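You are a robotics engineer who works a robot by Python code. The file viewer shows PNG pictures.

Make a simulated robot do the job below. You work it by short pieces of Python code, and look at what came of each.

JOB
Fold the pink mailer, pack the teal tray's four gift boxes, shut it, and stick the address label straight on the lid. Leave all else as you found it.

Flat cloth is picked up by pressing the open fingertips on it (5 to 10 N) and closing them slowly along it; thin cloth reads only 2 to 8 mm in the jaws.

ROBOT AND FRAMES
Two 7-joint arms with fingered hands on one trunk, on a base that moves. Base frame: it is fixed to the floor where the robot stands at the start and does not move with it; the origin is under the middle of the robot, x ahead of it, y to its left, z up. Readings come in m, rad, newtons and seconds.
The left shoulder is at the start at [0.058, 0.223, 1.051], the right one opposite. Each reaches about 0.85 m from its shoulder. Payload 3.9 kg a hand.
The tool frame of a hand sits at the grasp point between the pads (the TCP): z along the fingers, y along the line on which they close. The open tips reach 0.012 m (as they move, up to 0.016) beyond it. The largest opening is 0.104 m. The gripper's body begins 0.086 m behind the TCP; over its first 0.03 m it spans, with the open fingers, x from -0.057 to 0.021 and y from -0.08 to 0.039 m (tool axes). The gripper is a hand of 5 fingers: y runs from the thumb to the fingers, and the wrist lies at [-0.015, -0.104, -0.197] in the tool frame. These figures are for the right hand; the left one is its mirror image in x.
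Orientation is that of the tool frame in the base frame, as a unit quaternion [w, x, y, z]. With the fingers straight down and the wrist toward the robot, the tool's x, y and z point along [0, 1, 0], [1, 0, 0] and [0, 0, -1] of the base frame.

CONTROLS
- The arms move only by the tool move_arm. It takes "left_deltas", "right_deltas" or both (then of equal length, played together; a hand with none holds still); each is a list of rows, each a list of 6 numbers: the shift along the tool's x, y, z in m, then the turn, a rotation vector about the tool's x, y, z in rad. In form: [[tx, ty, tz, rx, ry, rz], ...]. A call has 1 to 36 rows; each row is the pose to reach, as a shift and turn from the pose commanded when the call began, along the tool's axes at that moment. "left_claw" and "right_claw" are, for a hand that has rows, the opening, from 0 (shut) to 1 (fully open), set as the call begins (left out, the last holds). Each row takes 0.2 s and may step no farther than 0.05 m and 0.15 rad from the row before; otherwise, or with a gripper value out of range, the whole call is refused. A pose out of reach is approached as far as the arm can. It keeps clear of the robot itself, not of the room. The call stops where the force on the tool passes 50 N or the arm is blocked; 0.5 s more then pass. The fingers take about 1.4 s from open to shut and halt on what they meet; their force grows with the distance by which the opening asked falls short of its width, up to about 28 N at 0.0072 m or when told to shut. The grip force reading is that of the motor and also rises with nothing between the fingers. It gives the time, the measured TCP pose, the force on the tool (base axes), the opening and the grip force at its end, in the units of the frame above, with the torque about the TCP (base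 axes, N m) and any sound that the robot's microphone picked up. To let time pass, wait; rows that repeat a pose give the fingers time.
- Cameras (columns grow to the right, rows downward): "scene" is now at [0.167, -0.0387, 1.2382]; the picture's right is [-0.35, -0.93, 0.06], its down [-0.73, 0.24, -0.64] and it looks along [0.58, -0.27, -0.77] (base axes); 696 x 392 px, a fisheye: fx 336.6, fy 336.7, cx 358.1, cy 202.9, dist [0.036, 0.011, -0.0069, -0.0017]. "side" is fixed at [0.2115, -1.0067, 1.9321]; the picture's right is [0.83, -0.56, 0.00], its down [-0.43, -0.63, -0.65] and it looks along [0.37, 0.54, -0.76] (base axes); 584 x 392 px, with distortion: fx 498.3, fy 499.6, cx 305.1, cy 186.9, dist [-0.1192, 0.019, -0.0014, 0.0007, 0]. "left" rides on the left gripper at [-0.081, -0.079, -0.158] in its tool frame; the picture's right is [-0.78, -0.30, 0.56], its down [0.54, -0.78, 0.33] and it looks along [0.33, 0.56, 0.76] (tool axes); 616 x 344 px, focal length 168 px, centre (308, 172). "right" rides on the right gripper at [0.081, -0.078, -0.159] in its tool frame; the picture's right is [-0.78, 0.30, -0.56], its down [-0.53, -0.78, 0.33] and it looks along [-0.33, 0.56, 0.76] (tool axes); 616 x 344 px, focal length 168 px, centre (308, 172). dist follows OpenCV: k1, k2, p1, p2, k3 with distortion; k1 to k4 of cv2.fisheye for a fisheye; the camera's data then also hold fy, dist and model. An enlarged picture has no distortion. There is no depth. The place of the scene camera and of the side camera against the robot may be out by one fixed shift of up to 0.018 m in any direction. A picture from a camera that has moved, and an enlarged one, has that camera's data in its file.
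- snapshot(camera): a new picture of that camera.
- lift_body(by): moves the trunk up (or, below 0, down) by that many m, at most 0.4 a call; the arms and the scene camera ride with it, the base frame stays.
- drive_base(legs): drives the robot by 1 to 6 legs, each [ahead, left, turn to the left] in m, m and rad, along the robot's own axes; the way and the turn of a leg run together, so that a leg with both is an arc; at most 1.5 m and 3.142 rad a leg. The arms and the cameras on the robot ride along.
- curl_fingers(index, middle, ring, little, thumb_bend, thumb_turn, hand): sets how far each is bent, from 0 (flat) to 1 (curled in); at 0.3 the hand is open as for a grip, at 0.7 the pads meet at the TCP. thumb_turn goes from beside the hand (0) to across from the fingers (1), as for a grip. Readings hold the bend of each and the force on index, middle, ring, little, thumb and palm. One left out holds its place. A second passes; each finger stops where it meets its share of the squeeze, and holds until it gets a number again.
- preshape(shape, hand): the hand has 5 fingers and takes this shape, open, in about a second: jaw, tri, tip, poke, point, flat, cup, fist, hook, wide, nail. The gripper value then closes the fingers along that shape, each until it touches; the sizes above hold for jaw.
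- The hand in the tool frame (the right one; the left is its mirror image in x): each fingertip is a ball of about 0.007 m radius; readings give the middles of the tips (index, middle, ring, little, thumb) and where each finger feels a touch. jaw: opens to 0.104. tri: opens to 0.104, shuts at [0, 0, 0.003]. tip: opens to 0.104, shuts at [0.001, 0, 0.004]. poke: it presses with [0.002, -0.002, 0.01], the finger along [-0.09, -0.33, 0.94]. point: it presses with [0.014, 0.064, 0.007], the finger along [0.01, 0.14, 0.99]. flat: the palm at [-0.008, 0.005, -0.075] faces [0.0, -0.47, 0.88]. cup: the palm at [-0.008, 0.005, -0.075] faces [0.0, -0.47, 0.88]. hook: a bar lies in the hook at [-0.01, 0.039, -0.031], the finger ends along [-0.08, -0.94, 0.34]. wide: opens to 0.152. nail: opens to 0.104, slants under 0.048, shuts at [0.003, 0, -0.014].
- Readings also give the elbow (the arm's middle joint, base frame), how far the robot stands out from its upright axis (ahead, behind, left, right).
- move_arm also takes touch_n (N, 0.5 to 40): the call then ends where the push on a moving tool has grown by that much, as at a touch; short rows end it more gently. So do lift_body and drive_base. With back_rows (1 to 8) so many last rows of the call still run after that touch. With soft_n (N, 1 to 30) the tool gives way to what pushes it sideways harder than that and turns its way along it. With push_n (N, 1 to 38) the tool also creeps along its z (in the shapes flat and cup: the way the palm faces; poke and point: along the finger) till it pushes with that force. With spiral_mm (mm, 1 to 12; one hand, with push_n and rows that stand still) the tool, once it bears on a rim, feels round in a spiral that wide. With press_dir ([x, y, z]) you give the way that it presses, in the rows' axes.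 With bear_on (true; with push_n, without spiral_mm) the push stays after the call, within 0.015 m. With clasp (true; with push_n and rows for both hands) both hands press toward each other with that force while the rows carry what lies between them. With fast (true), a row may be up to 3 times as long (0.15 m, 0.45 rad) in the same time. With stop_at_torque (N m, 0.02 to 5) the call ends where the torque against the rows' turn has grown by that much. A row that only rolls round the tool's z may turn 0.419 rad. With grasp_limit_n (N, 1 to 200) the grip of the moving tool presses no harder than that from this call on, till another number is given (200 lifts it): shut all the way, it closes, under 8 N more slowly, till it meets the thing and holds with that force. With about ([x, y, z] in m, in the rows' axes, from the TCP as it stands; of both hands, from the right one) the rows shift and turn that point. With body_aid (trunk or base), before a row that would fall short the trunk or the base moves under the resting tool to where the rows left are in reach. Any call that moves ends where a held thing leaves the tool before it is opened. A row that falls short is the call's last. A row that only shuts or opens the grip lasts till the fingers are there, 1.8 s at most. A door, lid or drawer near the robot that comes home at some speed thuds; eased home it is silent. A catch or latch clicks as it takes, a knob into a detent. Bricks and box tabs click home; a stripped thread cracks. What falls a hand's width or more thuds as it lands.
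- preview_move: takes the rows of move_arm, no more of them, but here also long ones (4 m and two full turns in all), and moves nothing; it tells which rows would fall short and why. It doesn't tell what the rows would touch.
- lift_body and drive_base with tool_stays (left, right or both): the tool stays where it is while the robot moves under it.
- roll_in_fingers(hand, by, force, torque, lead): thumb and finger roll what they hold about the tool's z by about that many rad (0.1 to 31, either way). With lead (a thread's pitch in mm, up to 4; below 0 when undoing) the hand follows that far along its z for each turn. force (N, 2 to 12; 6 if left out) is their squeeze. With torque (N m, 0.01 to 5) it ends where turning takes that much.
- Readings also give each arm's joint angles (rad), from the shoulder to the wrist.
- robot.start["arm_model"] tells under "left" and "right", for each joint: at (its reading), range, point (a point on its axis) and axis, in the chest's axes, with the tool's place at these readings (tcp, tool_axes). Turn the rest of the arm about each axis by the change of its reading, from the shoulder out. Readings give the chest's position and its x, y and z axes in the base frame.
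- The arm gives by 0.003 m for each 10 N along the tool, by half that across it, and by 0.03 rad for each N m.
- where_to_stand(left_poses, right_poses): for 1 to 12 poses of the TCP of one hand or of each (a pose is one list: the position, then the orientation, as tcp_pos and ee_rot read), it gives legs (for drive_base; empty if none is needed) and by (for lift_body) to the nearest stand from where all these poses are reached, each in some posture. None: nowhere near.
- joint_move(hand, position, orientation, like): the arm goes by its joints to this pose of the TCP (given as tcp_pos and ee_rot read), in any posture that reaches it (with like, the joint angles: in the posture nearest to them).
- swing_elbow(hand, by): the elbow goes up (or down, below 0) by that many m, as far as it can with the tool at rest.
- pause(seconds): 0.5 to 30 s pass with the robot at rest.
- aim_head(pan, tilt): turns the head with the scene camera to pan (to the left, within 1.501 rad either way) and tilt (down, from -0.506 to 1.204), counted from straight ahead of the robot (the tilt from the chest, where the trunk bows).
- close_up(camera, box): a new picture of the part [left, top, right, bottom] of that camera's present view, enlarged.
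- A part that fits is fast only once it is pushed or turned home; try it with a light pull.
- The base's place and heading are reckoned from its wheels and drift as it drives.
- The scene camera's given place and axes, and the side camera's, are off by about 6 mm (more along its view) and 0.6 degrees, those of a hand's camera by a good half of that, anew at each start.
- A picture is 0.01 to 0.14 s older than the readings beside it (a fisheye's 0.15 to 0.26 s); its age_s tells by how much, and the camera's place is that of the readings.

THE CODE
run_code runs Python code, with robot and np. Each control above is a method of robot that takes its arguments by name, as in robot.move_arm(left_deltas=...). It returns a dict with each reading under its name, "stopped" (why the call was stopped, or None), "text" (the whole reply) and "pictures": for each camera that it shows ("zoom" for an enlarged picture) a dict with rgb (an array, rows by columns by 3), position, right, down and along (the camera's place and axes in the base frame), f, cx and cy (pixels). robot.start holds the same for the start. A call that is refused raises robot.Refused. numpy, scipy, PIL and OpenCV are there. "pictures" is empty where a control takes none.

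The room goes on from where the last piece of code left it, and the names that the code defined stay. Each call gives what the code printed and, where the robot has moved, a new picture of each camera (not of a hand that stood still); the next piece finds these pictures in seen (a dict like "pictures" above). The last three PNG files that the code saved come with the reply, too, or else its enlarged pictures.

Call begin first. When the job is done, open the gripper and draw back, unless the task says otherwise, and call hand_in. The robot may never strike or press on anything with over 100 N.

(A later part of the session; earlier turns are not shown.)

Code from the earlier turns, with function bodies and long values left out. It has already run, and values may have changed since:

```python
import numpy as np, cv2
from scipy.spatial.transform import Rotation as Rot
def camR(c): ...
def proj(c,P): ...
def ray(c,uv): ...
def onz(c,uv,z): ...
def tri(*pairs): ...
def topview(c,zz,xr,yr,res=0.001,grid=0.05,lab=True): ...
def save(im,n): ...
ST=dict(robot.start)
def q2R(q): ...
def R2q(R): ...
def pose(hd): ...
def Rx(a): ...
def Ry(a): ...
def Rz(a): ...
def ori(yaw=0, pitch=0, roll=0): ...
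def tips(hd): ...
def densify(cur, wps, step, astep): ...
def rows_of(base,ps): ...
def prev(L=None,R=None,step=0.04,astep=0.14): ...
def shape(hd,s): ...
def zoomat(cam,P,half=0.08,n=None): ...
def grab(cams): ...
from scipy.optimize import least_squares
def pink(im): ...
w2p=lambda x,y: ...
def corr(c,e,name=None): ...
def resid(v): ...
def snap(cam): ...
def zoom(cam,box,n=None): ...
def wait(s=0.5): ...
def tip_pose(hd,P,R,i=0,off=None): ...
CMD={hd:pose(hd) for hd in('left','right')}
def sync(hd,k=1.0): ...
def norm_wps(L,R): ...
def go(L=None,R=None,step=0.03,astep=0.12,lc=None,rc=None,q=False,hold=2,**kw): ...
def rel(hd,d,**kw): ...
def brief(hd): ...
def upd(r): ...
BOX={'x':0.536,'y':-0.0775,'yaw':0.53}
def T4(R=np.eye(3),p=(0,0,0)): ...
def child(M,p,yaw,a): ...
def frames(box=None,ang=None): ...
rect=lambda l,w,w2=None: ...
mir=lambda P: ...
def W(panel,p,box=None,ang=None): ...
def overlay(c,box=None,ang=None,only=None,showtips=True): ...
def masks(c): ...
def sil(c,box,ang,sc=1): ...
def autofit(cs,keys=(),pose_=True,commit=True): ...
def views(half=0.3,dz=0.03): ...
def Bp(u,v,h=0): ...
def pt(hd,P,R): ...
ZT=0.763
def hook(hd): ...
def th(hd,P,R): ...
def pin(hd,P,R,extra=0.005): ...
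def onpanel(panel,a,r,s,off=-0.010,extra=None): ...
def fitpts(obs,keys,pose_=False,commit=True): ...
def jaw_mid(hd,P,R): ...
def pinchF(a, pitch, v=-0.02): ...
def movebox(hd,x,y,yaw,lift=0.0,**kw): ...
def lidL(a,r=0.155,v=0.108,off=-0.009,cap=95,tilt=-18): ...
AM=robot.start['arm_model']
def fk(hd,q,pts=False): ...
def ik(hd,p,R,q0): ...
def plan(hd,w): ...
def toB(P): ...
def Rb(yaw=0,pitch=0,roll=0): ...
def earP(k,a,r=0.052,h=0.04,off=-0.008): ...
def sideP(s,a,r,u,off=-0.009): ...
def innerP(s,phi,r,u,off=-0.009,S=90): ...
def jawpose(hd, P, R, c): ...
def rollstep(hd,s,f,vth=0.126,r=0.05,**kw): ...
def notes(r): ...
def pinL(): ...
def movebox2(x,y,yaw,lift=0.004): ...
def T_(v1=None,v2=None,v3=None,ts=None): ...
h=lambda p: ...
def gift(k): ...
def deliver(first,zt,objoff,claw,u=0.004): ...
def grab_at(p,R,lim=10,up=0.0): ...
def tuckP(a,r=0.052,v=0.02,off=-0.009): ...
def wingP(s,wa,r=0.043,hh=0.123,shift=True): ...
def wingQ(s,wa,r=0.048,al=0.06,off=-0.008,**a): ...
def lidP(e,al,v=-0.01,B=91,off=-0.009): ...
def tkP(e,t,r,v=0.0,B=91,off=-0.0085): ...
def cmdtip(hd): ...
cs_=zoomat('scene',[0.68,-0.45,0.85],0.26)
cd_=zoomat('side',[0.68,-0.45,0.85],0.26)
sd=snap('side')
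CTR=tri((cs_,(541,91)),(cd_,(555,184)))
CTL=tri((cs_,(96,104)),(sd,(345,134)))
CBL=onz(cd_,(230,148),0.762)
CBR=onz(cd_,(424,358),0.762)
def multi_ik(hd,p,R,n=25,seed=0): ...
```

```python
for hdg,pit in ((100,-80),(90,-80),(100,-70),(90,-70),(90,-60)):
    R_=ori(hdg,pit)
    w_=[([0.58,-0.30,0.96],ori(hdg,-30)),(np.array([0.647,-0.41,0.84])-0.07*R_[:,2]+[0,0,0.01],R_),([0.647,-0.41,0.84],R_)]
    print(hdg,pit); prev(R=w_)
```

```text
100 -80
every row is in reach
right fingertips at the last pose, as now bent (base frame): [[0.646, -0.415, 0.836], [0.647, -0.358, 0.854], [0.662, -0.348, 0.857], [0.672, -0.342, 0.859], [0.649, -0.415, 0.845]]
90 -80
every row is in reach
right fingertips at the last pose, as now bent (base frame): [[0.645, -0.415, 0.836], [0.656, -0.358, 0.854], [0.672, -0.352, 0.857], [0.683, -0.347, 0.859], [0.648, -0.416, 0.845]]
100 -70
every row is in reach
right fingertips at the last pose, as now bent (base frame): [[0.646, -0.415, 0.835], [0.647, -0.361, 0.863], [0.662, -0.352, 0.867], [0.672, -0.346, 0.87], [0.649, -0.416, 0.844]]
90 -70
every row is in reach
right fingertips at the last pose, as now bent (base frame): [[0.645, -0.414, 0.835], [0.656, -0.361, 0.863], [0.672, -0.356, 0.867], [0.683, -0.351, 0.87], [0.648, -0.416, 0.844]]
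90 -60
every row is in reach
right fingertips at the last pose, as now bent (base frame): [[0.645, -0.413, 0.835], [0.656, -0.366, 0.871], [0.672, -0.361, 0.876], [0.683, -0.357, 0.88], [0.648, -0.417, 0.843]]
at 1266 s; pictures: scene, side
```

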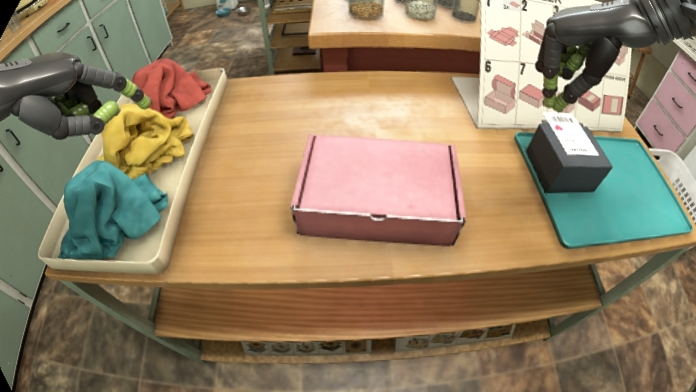

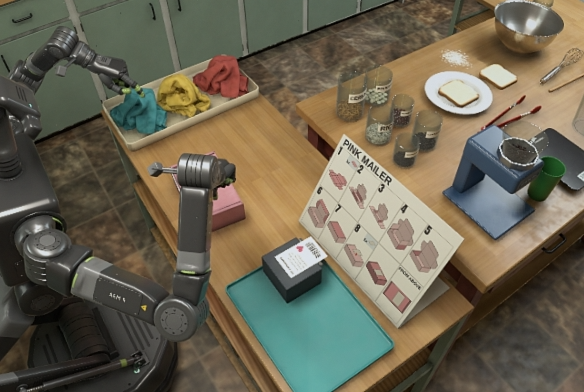

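```python
def Rplace(tilt,yaw=0,tw=0):
    # tool x -> toward the box's back, tipped down by tilt; tool y down; tool z to the left
    t=np.radians(tilt); x=np.array([np.cos(t),0,-np.sin(t)]); y=np.array([-np.sin(t),0,-np.cos(t)]); z=np.cross(x,y)
    return Rz(BOX['yaw']+yaw)@np.c_[x,y,z]@Rx(tw)
Rg=ori(97,-82)
def bywrist(wp,R): return (np.array(wp)-R@np.array([-0.015,-0.104,-0.197]),R)
w1=[([0.58,-0.30,0.96],ori(97,-30)),(np.array([0.647,-0.41,0.84])-0.07*Rg[:,2]+[0,0,0.01],Rg),([0.647,-0.41,0.84],Rg),([0.64,-0.39,0.93],Rg)]
w2=[bywrist([0.56,-0.22,1.14],ori(70,-55)),bywrist([0.53,-0.23,1.16],ori(20,-40)),bywrist([0.52,-0.25,1.15],ori(-30,-45)),bywrist([0.50,-0.28,1.11],ori(-70,-65)),(Bp(-0.04,-0.04,0.19),Rplace(25)),(Bp(-0.04,-0.04,0.12),Rplace(25))]
print([np.round(p_,3) for p_,_ in w2])
prev(R=w1+w2); plan('right',w1+w2)
```

```text
[array([ 0.511, -0.31 ,  0.942]), array([ 0.481, -0.232,  0.942]), array([ 0.471, -0.204,  0.937]), array([ 0.468, -0.148,  0.932]), array([ 0.463, -0.103,  0.953]), array([ 0.463, -0.103,  0.883])]
every row is in reach
right fingertips at the last pose, as now bent (base frame): [[0.465, -0.101, 0.878], [0.451, -0.158, 0.89], [0.437, -0.163, 0.899], [0.427, -0.167, 0.904], [0.466, -0.102, 0.888]]
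[ 1.83  0.62 -1.08  1.14  1.51 -2.01 -1.16] err 0.000 0.00 elbow [ 0.35 -0.4   1.05] wrist [ 0.594 -0.29   1.183]
[ 1.74  0.39 -1.61  1.05  0.87 -1.89 -1.13] err 0.000 0.00 elbow [ 0.38 -0.33  1.01] wrist [ 0.631 -0.16   0.991]
[ 1.71  0.49 -1.63  1.    0.84 -1.76 -1.22] err 0.000 0.00 elbow [ 0.37 -0.36  1.  ] wrist [ 0.64  -0.229  0.971]
[ 1.86  0.48 -1.59  1.06  0.88 -1.92 -1.27] err 0.000 0.00 elbow [ 0.37 -0.36  1.05] wrist [ 0.633 -0.209  1.061]
[ 2.03  0.68 -1.6   1.42  1.59 -2.01 -0.51] err 0.000 0.00 elbow [ 0.33 -0.41  1.09] wrist [ 0.56 -0.22  1.14]
[ 2.03  0.75 -1.51  1.54  1.77 -1.85  0.47] err 0.000 0.00 elbow [ 0.31 -0.43  1.09] wrist [ 0.53 -0.23  1.16]
[ 2.04  0.82 -1.55  1.6   1.9  -1.81  1.35] err 0.000 0.00 elbow [ 0.3  -0.45  1.08] wrist [ 0.52 -0.25  1.15]
[ 1.96  0.95 -1.54  1.71  2.15 -1.52  2.02] err 0.000 0.00 elbow [ 0.27 -0.48  1.06] wrist [ 0.5   -0.28   1.111]
[ 1.83  1.08 -1.54  1.86  2.5  -1.12  2.51] err 0.000 0.00 elbow [ 0.24 -0.5   1.03] wrist [ 0.469 -0.303  1.054]
[ 1.7   1.08 -1.6   1.86  2.45 -1.03  2.38] err 0.000 0.00 elbow [ 0.24 -0.5   1.01] wrist [ 0.469 -0.303  0.984]
at 1266 s; pictures: scene, side
```

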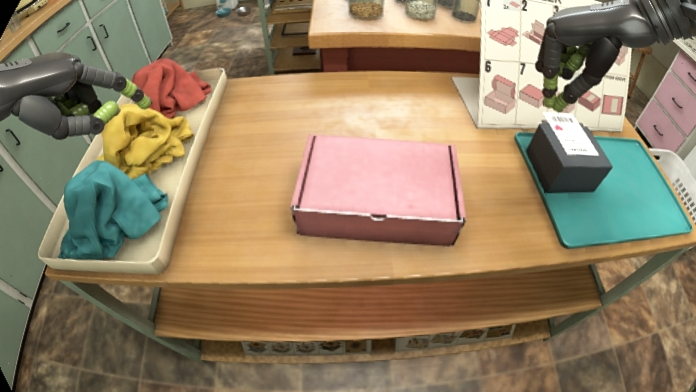

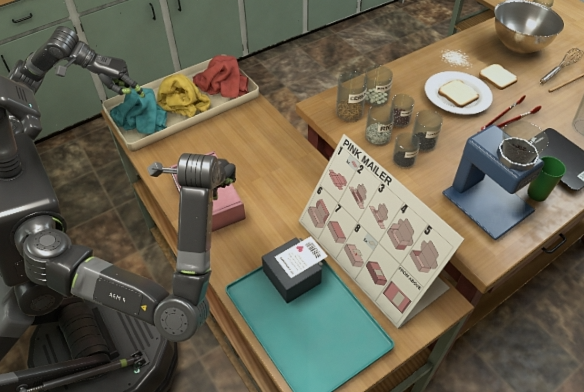

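```python
go(R=w1[0],rc=0.28,q=True)
go(R=(np.array([0.647,-0.41,0.84])-0.075*Rg[:,2]+[0,0,0.05],Rg),q=True,step=0.02,astep=0.09)
go(R=(np.array([0.647,-0.41,0.84])-0.06*Rg[:,2],Rg),step=0.01,touch_n=3)
print(ST['right_joint angles'],ST['right_elbow'],ST['chest position'],tips('right')[[0,4]])
cr=zoomat('right',[0.64,-0.41,0.84],0.09); save(cr['rgb'],'a.png')
cd_=zoomat('side',[0.63,-0.40,0.84],0.11); save(cd_['rgb'],'b.png')
cs_=zoomat('scene',[0.63,-0.40,0.84],0.11); save(cs_['rgb'],'c.png')
```

```text
right p [ 0.6405 -0.3516  0.8493] err [ 0.5 -0.4  0.7] z [ 0.12 -0.98 -0.14] F [0.2, -0.35, 0.06] w 0.0285 ff [0.0, 0.0, 0.0, 0.0, 0.1, 0.0]
[1.854, 0.386, -1.888, 1.045, 1.096, -1.758, -1.059] [0.3785, -0.3252, 1.0412] [0.0323, 0.0023, 1.0306] [[ 0.6407 -0.3531  0.8271]
 [ 0.6418 -0.3579  0.872 ]]
at 1274 s; pictures: scene, right, side, a.png, b.png, c.png
```

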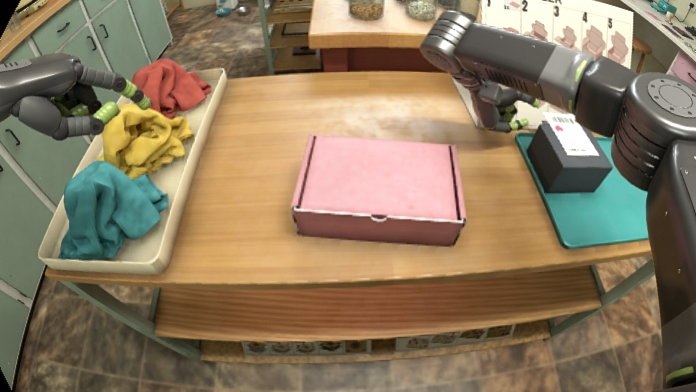

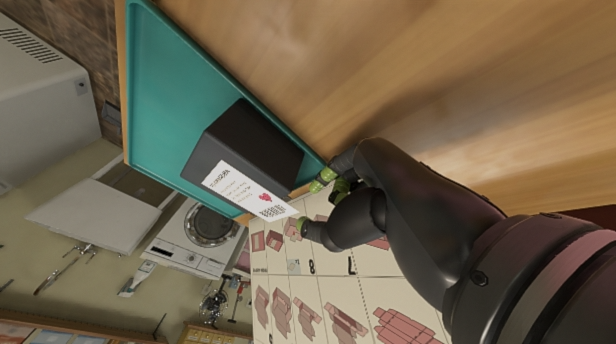

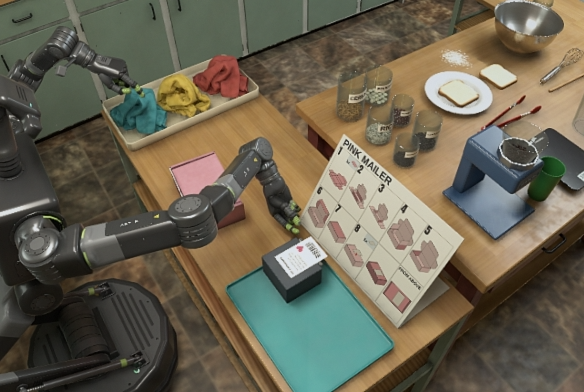

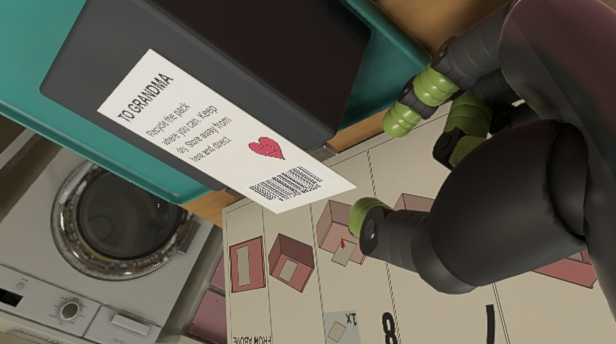

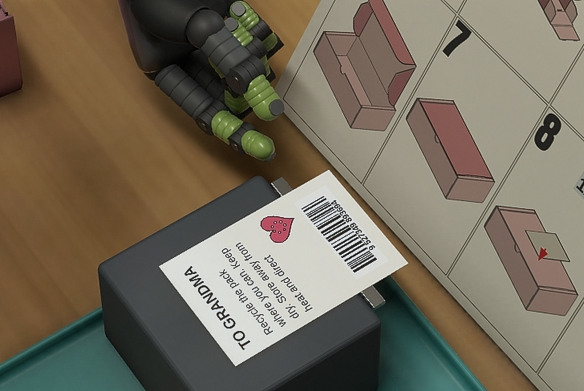

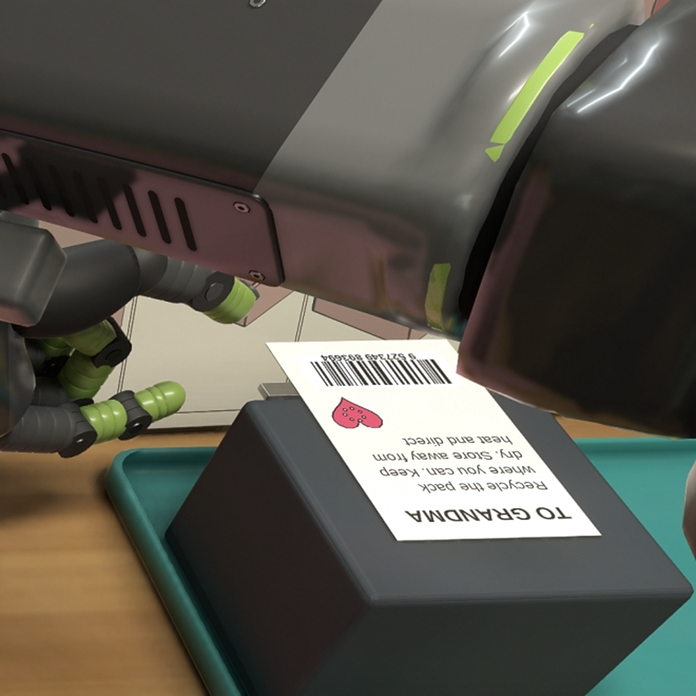

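```python
print('far-left',tri((cr,(357,187)),(cd_,(330,170)),(cs_,(266,342))))
print('far-right',tri((cr,(277,213)),(cd_,(408,263))))
print('near-left',tri((cr,(150,49)),(cd_,(159,265)),(cs_,(398,541))))
print('near-right',tri((cr,(97,111)),(cd_,(234,366)),(cs_,(602,536))))
print('lip',tri((cd_,(279,177)),(cs_,(259,384))))
print('tips seen: index',tri((cr,(396,124)),(cd_,(262,150)),(cs_,(170,397))),'thumb',tri((cr,(365,214)),(cd_,(268,106)),(cs_,(240,302))))
for c_ in (cr,cd_,cs_): print(proj(c_,tips('right')[[0,4]]).round(0).tolist())
```

```text
far-left (array([ 0.6583, -0.3958,  0.8405]), [0.0019, 0.0007, 0.0016])
far-right (array([ 0.659 , -0.4703,  0.8405]), [0.0011, 0.0011])
near-left (array([ 0.5441, -0.3964,  0.8404]), [0.0021, 0.0013, 0.0018])
near-right (array([ 0.544 , -0.4723,  0.8409]), [0.0025, 0.0014, 0.0016])
lip (array([ 0.6311, -0.3833,  0.8402]), [0.0001, 0.0001])
tips seen: index (array([ 0.64  , -0.3547,  0.8279]), [0.0027, 0.0016, 0.0015]) thumb (array([ 0.6402, -0.3594,  0.8724]), [0.0026, 0.001, 0.003])
[[395.0, 120.0], [364.0, 216.0]]
[[264.0, 146.0], [270.0, 105.0]]
[[161.0, 397.0], [225.0, 300.0]]
at 1274 s; pictures: none, as the robot has not moved
```

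```python
Rg=ori(93,-86)
MID=np.array([0.0005,-0.0007,0.0038])
PG=np.array([0.648,-0.413,0.8405])
prev(R=[(PG-Rg@MID-0.055*Rg[:,2],Rg),(PG-Rg@MID,Rg)])
go(R=(PG-Rg@MID-0.05*Rg[:,2],Rg),step=0.01,rc=0.22,touch_n=3,q=True)
go(R=(PG-Rg@MID,Rg),step=0.005,touch_n=2)
print(tips('right')[[0,4]])
cr=zoomat('right',[0.64,-0.41,0.84],0.07); save(cr['rgb'],'a.png')
cd_=zoomat('side',[0.63,-0.41,0.84],0.09); save(cd_['rgb'],'b.png')
```

```text
every row is in reach
right fingertips at the last pose, as now bent (base frame): [[0.648, -0.412, 0.817], [0.654, -0.363, 0.847], [0.67, -0.353, 0.85], [0.681, -0.347, 0.852], [0.648, -0.414, 0.862]]
right p [ 0.6494 -0.4086  0.8405] err [0.8 0.4 0.3] z [ 0.05 -1.   -0.07] F [0.4, -0.15, 0.15] w 0.0218 ff [0.0, 0.0, 0.0, 0.0, 0.0, 0.0]
[[ 0.6491 -0.4108  0.8215]
 [ 0.6492 -0.4123  0.8594]]
at 1277 s; pictures: scene, right, side, a.png, b.png
```

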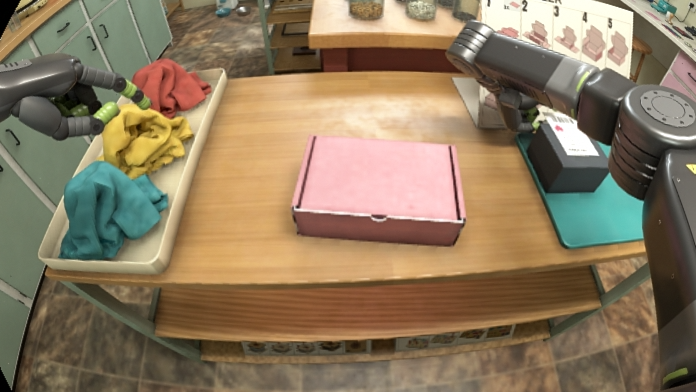

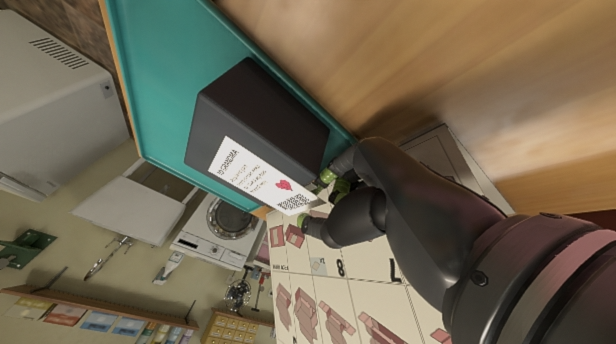

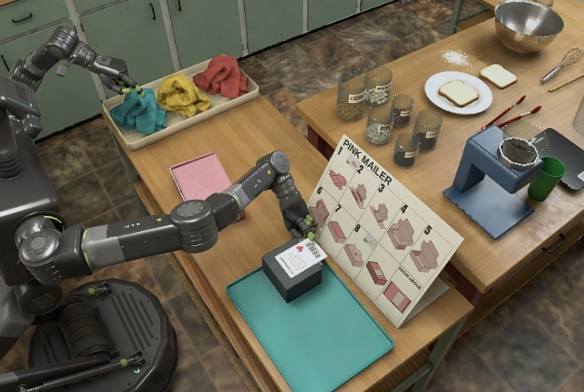

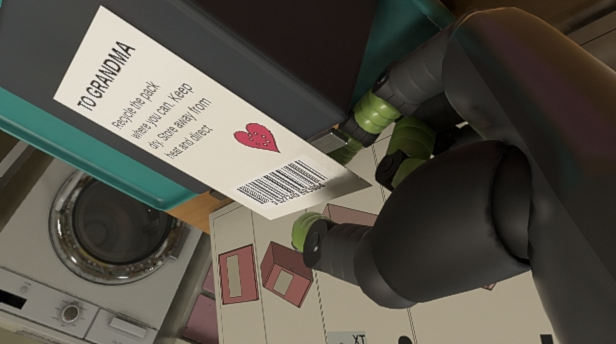

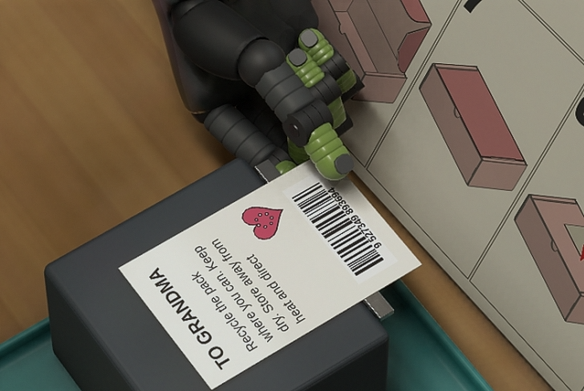

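```python
rel('right',[-0.003,-0.003,0],step=0.002,touch_n=2,q=True)
go(R=CMD['right'],rc=0.0,hold=9,grasp_limit_n=7)
print(ST['right_gripper_force'],ST['right_fingertips'],tips('right')[[0,4]])
cr=zoomat('right',[0.62,-0.42,0.84],0.08); save(cr['rgb'],'a.png')
cd_=zoomat('side',[0.62,-0.42,0.84],0.09); save(cd_['rgb'],'b.png')
```

```text
right p [ 0.6448 -0.4135  0.8402] err [-0.6 -1.2 -0.1] z [ 0.04 -1.   -0.07] F [0.48, -0.41, -0.06] w 0.0001 ff [5.6, 0.0, 0.0, 0.1, 5.5, 0.0]
7.6 [[0.0023, 0.0043, 0.0036], [-0.0083, -0.0026, -0.0584], [-0.0258, -0.0051, -0.0653], [-0.0371, -0.0058, -0.0707], [0.0004, -0.0057, 0.002]] [[ 0.6427 -0.4169  0.8356]
 [ 0.6445 -0.4159  0.8457]]
at 1281 s; pictures: scene, right, side, a.png, b.png
```

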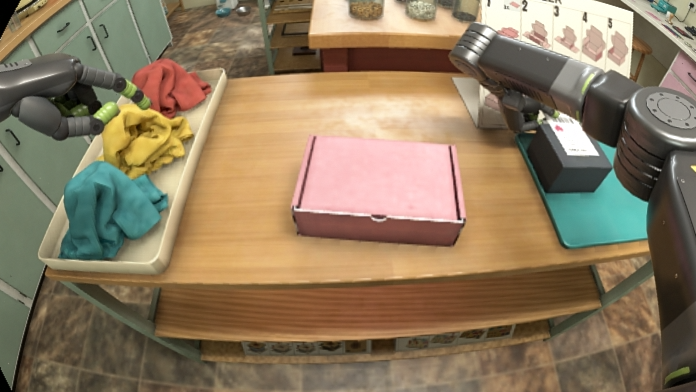

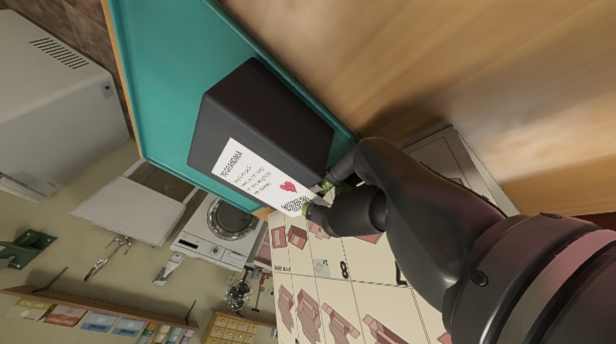

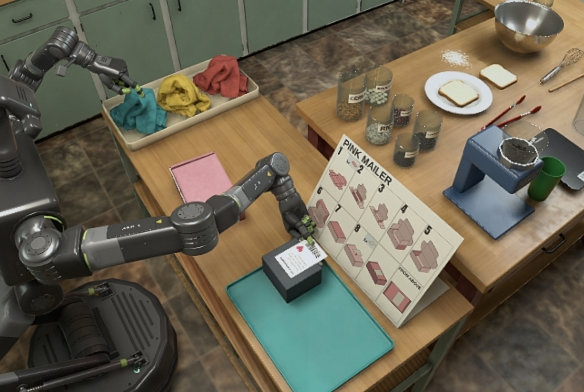

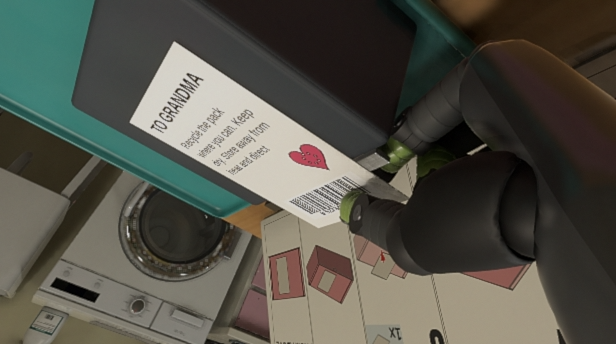

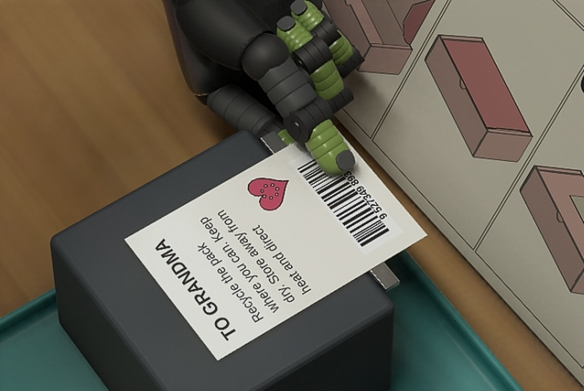

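```python
for i in range(4):
    rel('right',[0,0,0.002],step=0.001,hold=3,q=True)
    print(i,ST['right_mean force'],ST['right_wrist_torque'],ST['right_finger forces'],ST['right_fingertips'][0],ST['right_fingertips'][4],pose('right')[0])
    if ST['stopped'] or np.linalg.norm(ST['right_mean force'])>3.5: break
cr=zoomat('right',[0.61,-0.42,0.84],0.08); save(cr['rgb'],'a.png')
cd_=zoomat('side',[0.61,-0.42,0.84],0.09); save(cd_['rgb'],'b.png')
cs_=zoomat('scene',[0.61,-0.42,0.84],0.09); save(cs_['rgb'],'c.png')
```

```text
0 [0.09, 0.39, 0.32] [-0.01, -0.01, -0.01] [5.7, 0.1, 0.1, 0.0, 5.8, 0.0] [0.0023, 0.0043, 0.0036] [0.0004, -0.0057, 0.002] [ 0.6459 -0.4139  0.8425]
1 [0.36, -0.15, -0.17] [0.0, -0.01, 0.0] [5.7, 0.1, 0.1, 0.0, 5.7, 0.0] [0.0023, 0.0043, 0.0036] [0.0004, -0.0057, 0.002] [ 0.6462 -0.4111  0.8454]
2 [0.0, 0.03, 0.32] [0.02, -0.01, 0.02] [5.8, 0.0, 0.0, 0.0, 5.8, 0.0] [0.0023, 0.0043, 0.0036] [0.0004, -0.0057, 0.002] [ 0.6462 -0.4128  0.8465]
3 [-0.05, -0.23, -0.05] [-0.02, 0.01, -0.03] [6.1, 0.0, 0.0, 0.1, 5.8, 0.0] [0.0023, 0.0043, 0.0036] [0.0004, -0.0057, 0.002] [ 0.6449 -0.4121  0.8484]
at 1286 s; pictures: scene, right, side, a.png, b.png, c.png
```

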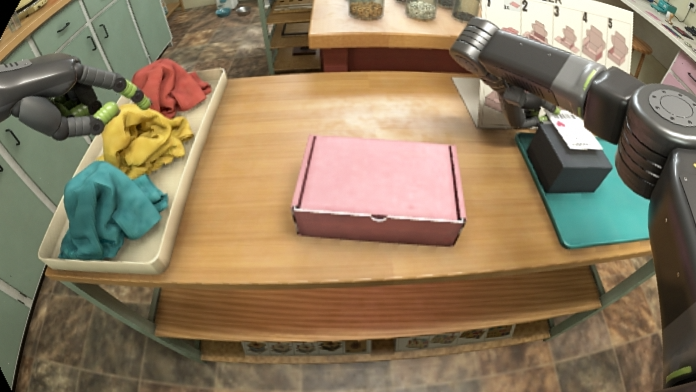

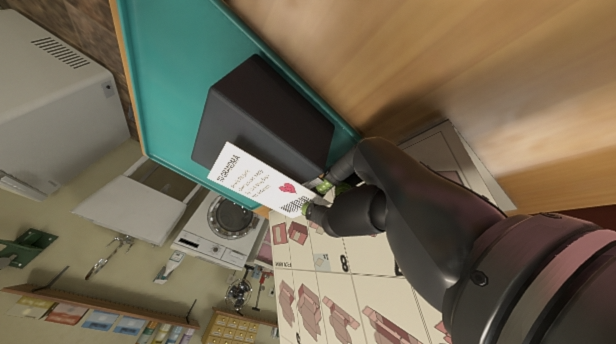

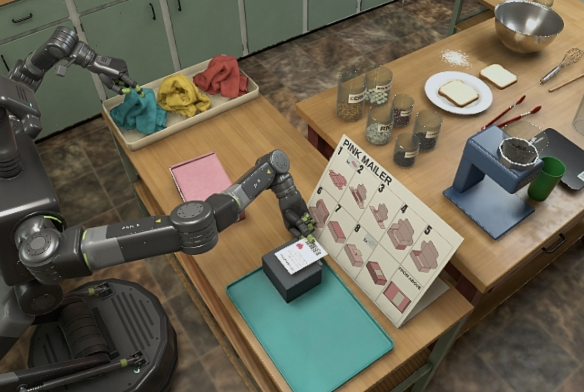

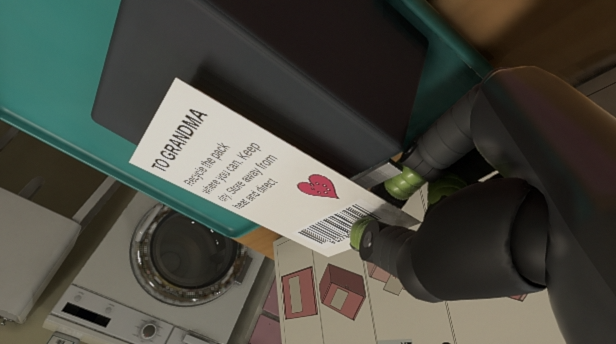

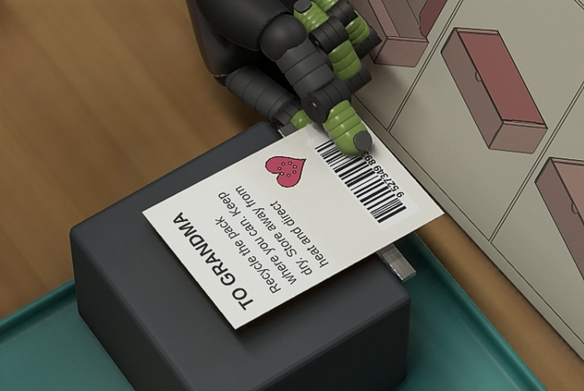

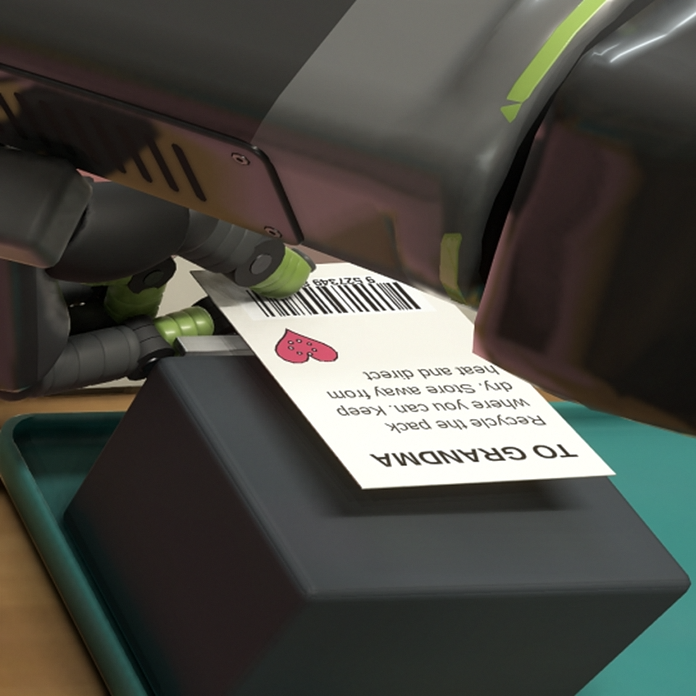

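```python
go(R=[(CMD['right'][0]+[0,0,0.03],Rg),([0.635,-0.37,0.93],Rg)],step=0.012)
pR,RR=pose('right')
Lc=pR+RR@np.array([0.045,0,0.02])
cr=zoomat('right',Lc,0.08); save(cr['rgb'],'a.png')
cd_=zoomat('side',Lc,0.09); save(cd_['rgb'],'b.png')
```

```text
right p [ 0.6353 -0.3697  0.9308] err [0.3 0.3 0.8] z [ 0.05 -1.   -0.07] F [0.04, -0.05, -0.2] w 0.0001 ff [5.9, 0.0, 0.0, 0.1, 5.8, 0.0]
at 1288 s; pictures: scene, right, side, a.png, b.png
```

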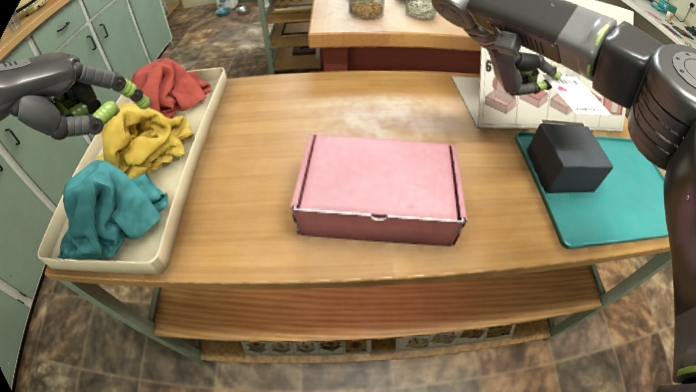

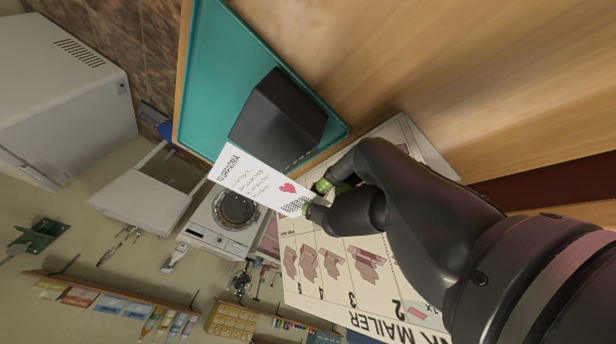

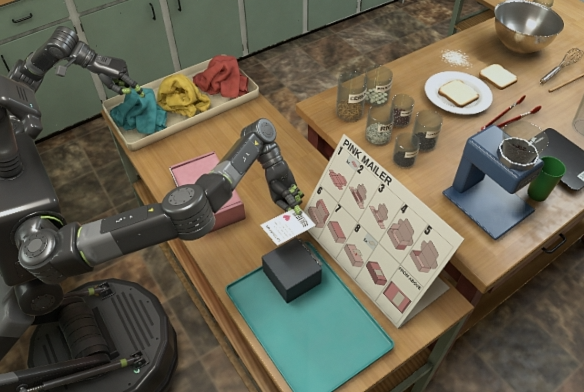

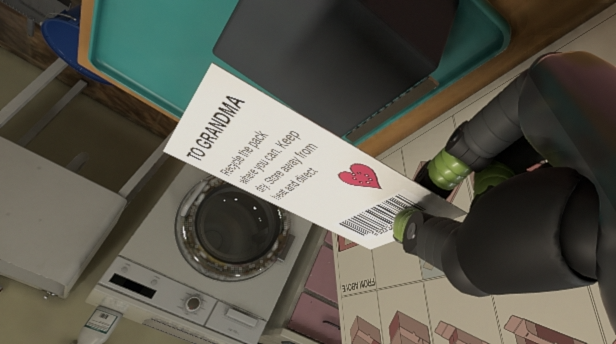

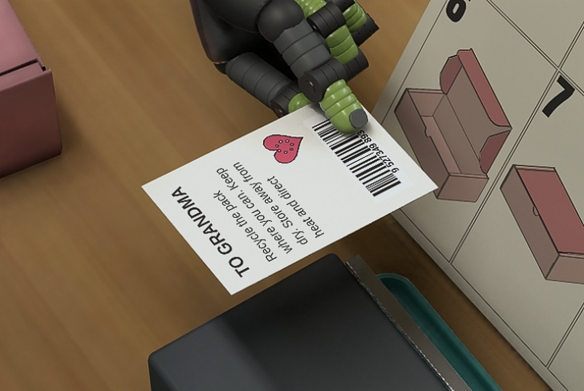

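```python
LA,LB=0.1145,0.0755
# label frame: x from barcode end to title end, z from heart side to the other side, y = into the sticky side (as the tool's axes)
LC={'TH':(LA/2,0,-LB/2),'TO':(LA/2,0,LB/2),'BO':(-LA/2,0,LB/2),'BH':(-LA/2,0,-LB/2)}
def fitlabel(obs,p0,R0):
    def un(x): return p0+x[:3],R0@Rot.from_rotvec(x[3:]).as_matrix()
    def res(x):
        p_,R_=un(x); return np.concatenate([proj(c,p_+R_@np.array(LC[k]))[0]-uv for c,uv,k in obs])
    s=least_squares(res,np.zeros(6),x_scale=[0.001]*3+[0.02]*3); print('res',s.fun.round(1)); return un(s.x)
pL,RL=fitlabel([(cr,(213,63),'TH'),(cr,(163,151),'TO'),(cr,(370,249),'BO'),(cd_,(141,187),'TH'),(cd_,(231,295),'TO'),(cd_,(439,190),'BO')],Lc,RR)
tL=RR.T@(pL-pR); QL=RR.T@RL
print(tL,np.degrees(Rot.from_matrix(QL).as_rotvec()).round(1),[ (k,(pL+RL@np.array(v_)).round(4)) for k,v_ in LC.items()])
w2=[bywrist([0.56,-0.22,1.14],ori(70,-55)),bywrist([0.53,-0.23,1.17],ori(20,-40)),bywrist([0.52,-0.25,1.17],ori(-30,-45)),bywrist([0.50,-0.28,1.13],ori(-70,-65)),(Bp(-0.04,-0.04,0.19),Rplace(15))]
for p_,R_ in w2: print(np.round(p_,3),min((p_+R_@(tL+QL@np.array(v_)))[2] for v_ in LC.values()).round(3))
prev(R=w2)
```

```text
res [-2.3 -2.9 -1.9 -2.8 -1.4 -2.1  4.4 -2.   2.5 -1.9  2.8 -1.8]
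[ 0.0435 -0.0033  0.0169] [ 6.6  3.  -4.1] [('TH', array([ 0.5354, -0.3517,  0.9357])), ('TO', array([ 0.536 , -0.4271,  0.9393])), ('BO', array([ 0.6502, -0.4266,  0.9305])), ('BH', array([ 0.6496, -0.3512,  0.9269]))]
[ 0.511 -0.31   0.942] 0.912
[ 0.481 -0.232  0.952] 0.911
[ 0.471 -0.204  0.957] 0.919
[ 0.468 -0.148  0.952] 0.932
[ 0.463 -0.103  0.953] 0.93
right hand would fall short: row 5 (row 5: joint 4 at its end (1 is at the shoulder); short by 0.011 m and 1.414 rad; another posture of the arm reaches the last pose; with body_aid the robot looks for a place from which the rows are in reach)
right fingertips at the last pose, as now bent (base frame): [[0.465, -0.101, 0.946], [0.449, -0.161, 0.956], [0.432, -0.167, 0.962], [0.42, -0.171, 0.966], [0.465, -0.103, 0.957]]
at 1288 s; pictures: scene, side
```

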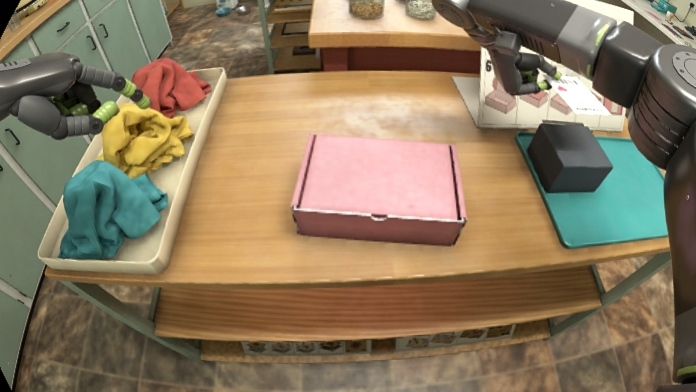

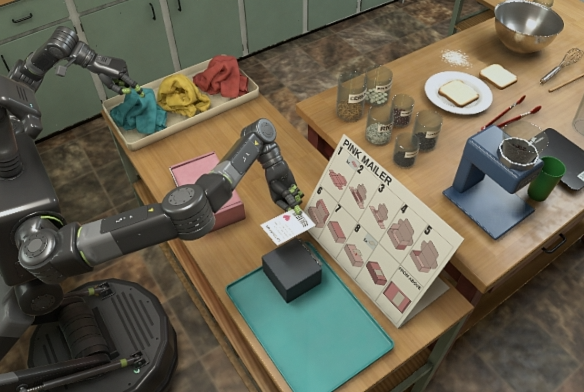

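```python
go(R=w2[:2],step=0.02,astep=0.1)
prev(R=w2[2:])
go(R=w2[2:],step=0.02,astep=0.1)
print(ST['right_joint angles'],ST['right_elbow'],ST['chest position'])
pR,RR=pose('right'); Lc=pR+RR@tL
cr=zoomat('right',Lc,0.085); save(cr['rgb'],'a.png')
cd_=zoomat('side',Lc+[0,0,-0.04],0.15); save(cd_['rgb'],'b.png')
cs_=zoomat('scene',Lc+[0,0,-0.04],0.16); save(cs_['rgb'],'c.png')
```

```text
right p [ 0.4797 -0.233   0.9519] err [-1.  -1.  -0.3] z [-0.61 -0.22 -0.76] F [-0.13, 0.0, 0.4] w 0.0001 ff [5.7, 0.0, 0.0, 0.0, 5.7, 0.0]
every row is in reach
right fingertips at the last pose, as now bent (base frame): [[0.465, -0.1, 0.948], [0.45, -0.16, 0.958], [0.433, -0.167, 0.963], [0.421, -0.17, 0.967], [0.465, -0.102, 0.959]]
right p [ 0.462  -0.1036  0.9535] err [-1.4 -0.3  0.5] z [0.12 0.99 0.  ] F [0.31, 0.03, -0.03] w 0.0001 ff [5.6, 0.0, 0.0, 0.0, 5.5, 0.0]
[2.204, 1.084, -1.986, 1.934, 2.604, -0.929, 2.281] [0.2249, -0.5035, 1.0888] [0.0306, 0.0014, 1.03]
at 1297 s; pictures: scene, right, side, a.png, b.png, c.png
```

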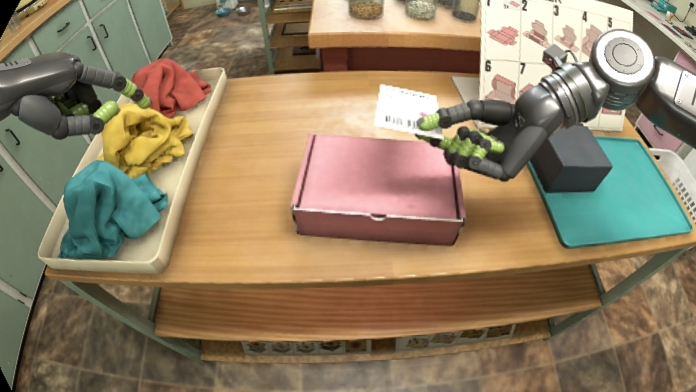

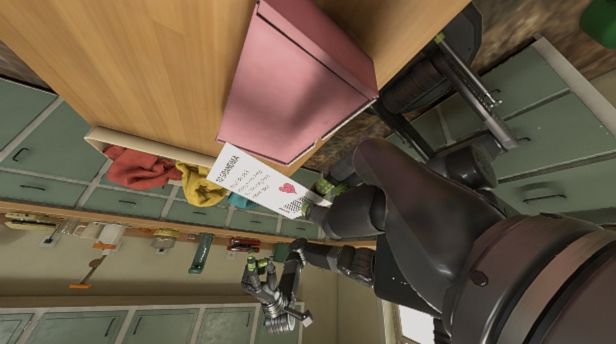

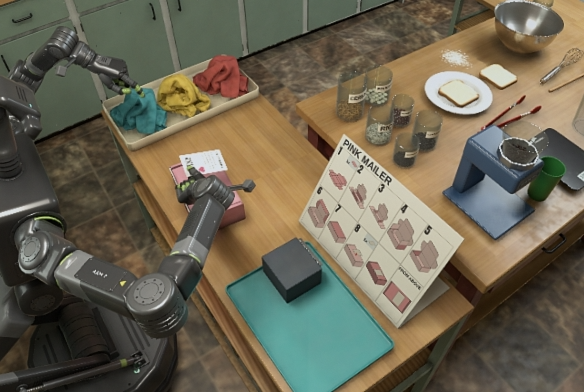

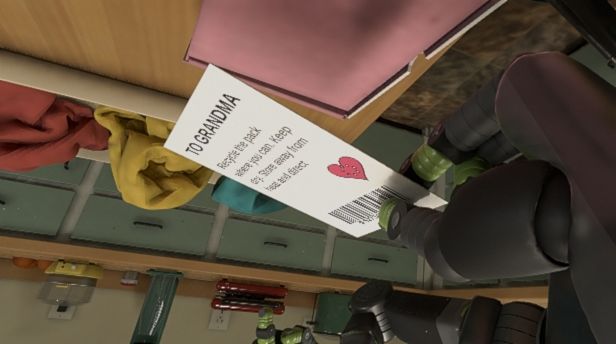

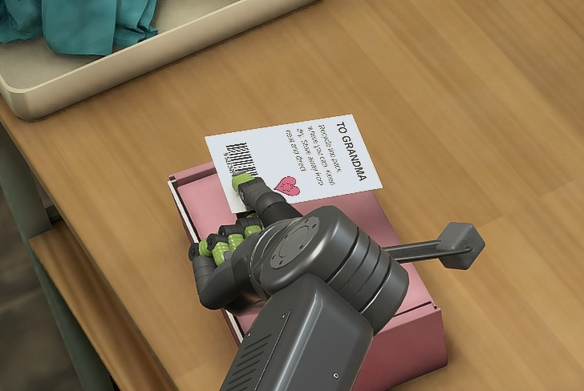

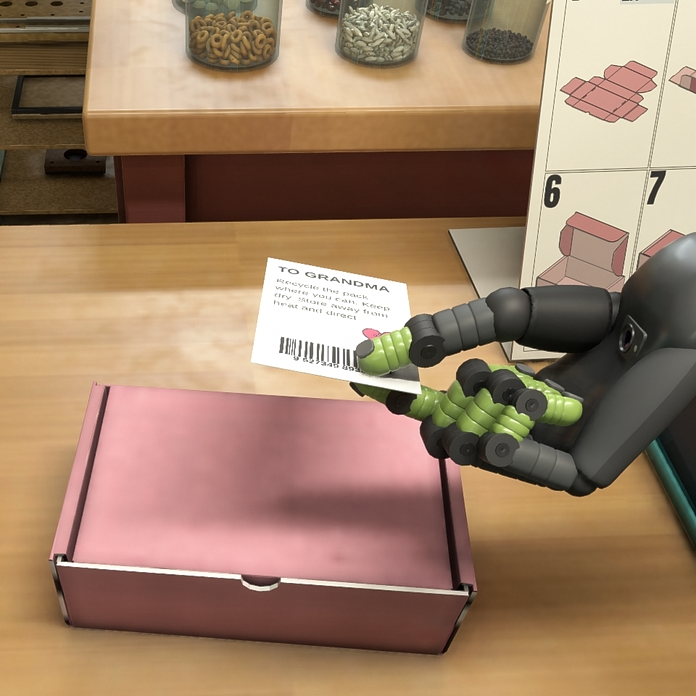

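```python
pL,RL=fitlabel([(cr,(209,64),'TH'),(cr,(165,147),'TO'),(cr,(359,237),'BO'),(cr,(449,203),'BH'),(cd_,(383,187),'TH'),(cd_,(353,114),'TO'),(cd_,(205,137),'BO'),
 (cs_,(268,257),'TO'),(cs_,(406,283),'TH'),(cs_,(251,362),'BO'),(cs_,(421,394),'BH')],Lc,RR@QL)
tL=RR.T@(pL-pR); QL=RR.T@RL
print(tL,np.degrees(Rot.from_matrix(QL).as_rotvec()).round(1),[ (k,toB(pL+RL@np.array(v_)).round(4)) for k,v_ in LC.items()])
zt=ZT+0.072
A1=onz(cs_,(56,561),zt); A2=onz(cs_,(470,592),zt); print('front edge',A1,A2,np.degrees(np.arctan2(-(A1-A2)[0],(A1-A2)[1])))
B1=onz(cs_,(95,384),zt); B2=onz(cs_,(52,556),zt); print('left edge',B1,B2,np.degrees(np.arctan2((B1-B2)[1],(B1-B2)[0])))
print(BOX)
im=overlay(cs_,ang={'lid':91.5,'tuck':88,'wL':88,'wR':88},only=['F','SL','SR','lid']); save(im,'a.png')
save(overlay(cd_,ang={'lid':91.5,'tuck':88,'wL':88,'wR':88},only=['F','SL','SR','lid']),'b.png')
```

```text
res [-0.8  1.1 -0.9 -0.1 -0.2  0.7 -0.6  1.3  1.1  0.3  0.1  0.2  0.2  0.2  0.8  0.7 -0.7  1.5  0.6  0.5  0.1  1.5]
[ 0.0454 -0.0061  0.0146] [ 6.7  2.5 -4.2] [('TH', array([[ 0.0577, -0.0655,  0.1695]])), ('TO', array([[0.0624, 0.0094, 0.1777]])), ('BO', array([[-0.0498,  0.0142,  0.1997]])), ('BH', array([[-0.0546, -0.0607,  0.1915]]))]
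front edge [0.4491 0.0536 0.835 ] [ 0.4207 -0.1708  0.835 ] -7.196060931628924
left edge [0.5919 0.0382 0.835 ] [0.4526 0.0561 0.835 ] -7.308272499779681
{'x': 0.5081315451097684, 'y': -0.06861994643094882, 'yaw': -7.195874886246857}
at 1297 s; pictures: a.png, b.png
```

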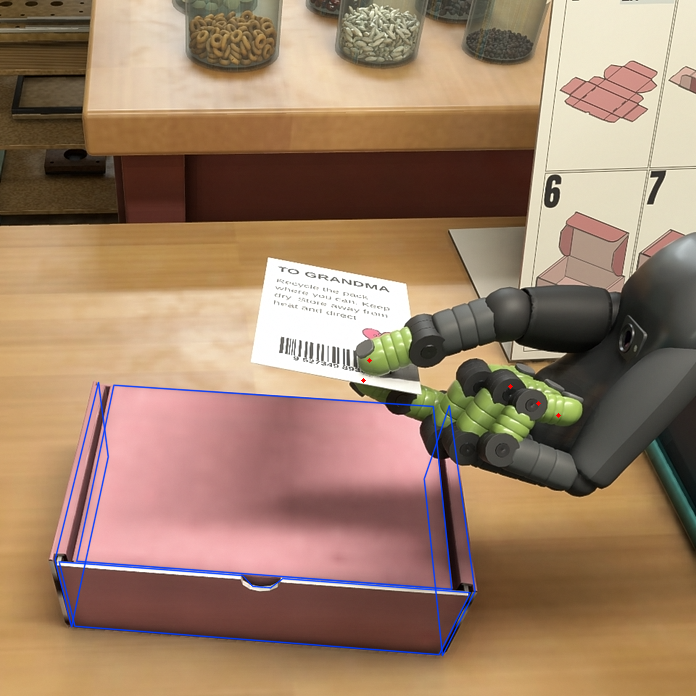

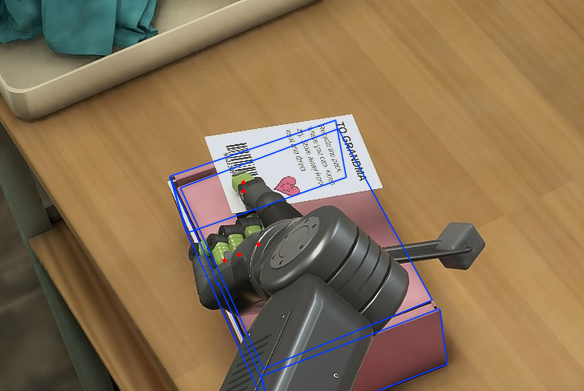

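```python
UF,VL,HL=0.059,-0.017,0.0725
def labelpose(tilt,gap,du=0,dv=0):
    Rl_=Rplace(tilt); pl_=Bp(UF+du,VL+dv,HL+gap)-Rl_@np.array([LA/2,0,0])
    R_=Rl_@QL.T; return (pl_-R_@tL,R_)
Rl3=Rb(-75,10)
PF=Bp(UF-0.006,VL,HL+0.0100)
wl=[pt('left',PF+[-0.04,0.16,0.1],Rb(-60,10)),pt('left',PF+[0.005,0.075,0.05],Rl3)]
prev(R=[labelpose(22,0.04),labelpose(22,0.012),labelpose(22,0)],L=wl+[pt('left',PF,Rl3)])
go(R=[labelpose(22,0.05),labelpose(22,0.035)],L=wl,step=0.02,q=True)
go(R=labelpose(22,0.012),step=0.005,touch_n=2)
pR,RR=pose('right'); Lc=pR+RR@tL
cr=zoomat('right',Lc,0.085); save(cr['rgb'],'a.png')
cl=zoomat('left',Lc,0.09); save(cl['rgb'],'b.png')
cs_=zoomat('scene',Bp(0,-0.01,0.08),0.135); save(cs_['rgb'],'c.png')
```

```text
every row is in reach
left fingertips at the last pose, as now bent (base frame): [[0.559, -0.09, 0.846], [0.57, -0.01, 0.891], [0.585, -0.004, 0.895], [0.597, -0.003, 0.9], [0.549, -0.056, 0.867]]
right fingertips at the last pose, as now bent (base frame): [[0.469, -0.096, 0.867], [0.461, -0.156, 0.884], [0.446, -0.163, 0.893], [0.436, -0.167, 0.9], [0.473, -0.097, 0.877]]
right p [ 0.4672 -0.0994  0.883 ] err [-0.9 -1.6 -1.9] z [ 0.04  1.   -0.09] F [-0.13, 0.3, 0.06] w 0.0001 ff [5.8, 0.0, 0.0, 0.0, 5.8, 0.1]
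at 1303 s; pictures: scene, right, left, side, a.png, b.png, c.png
```

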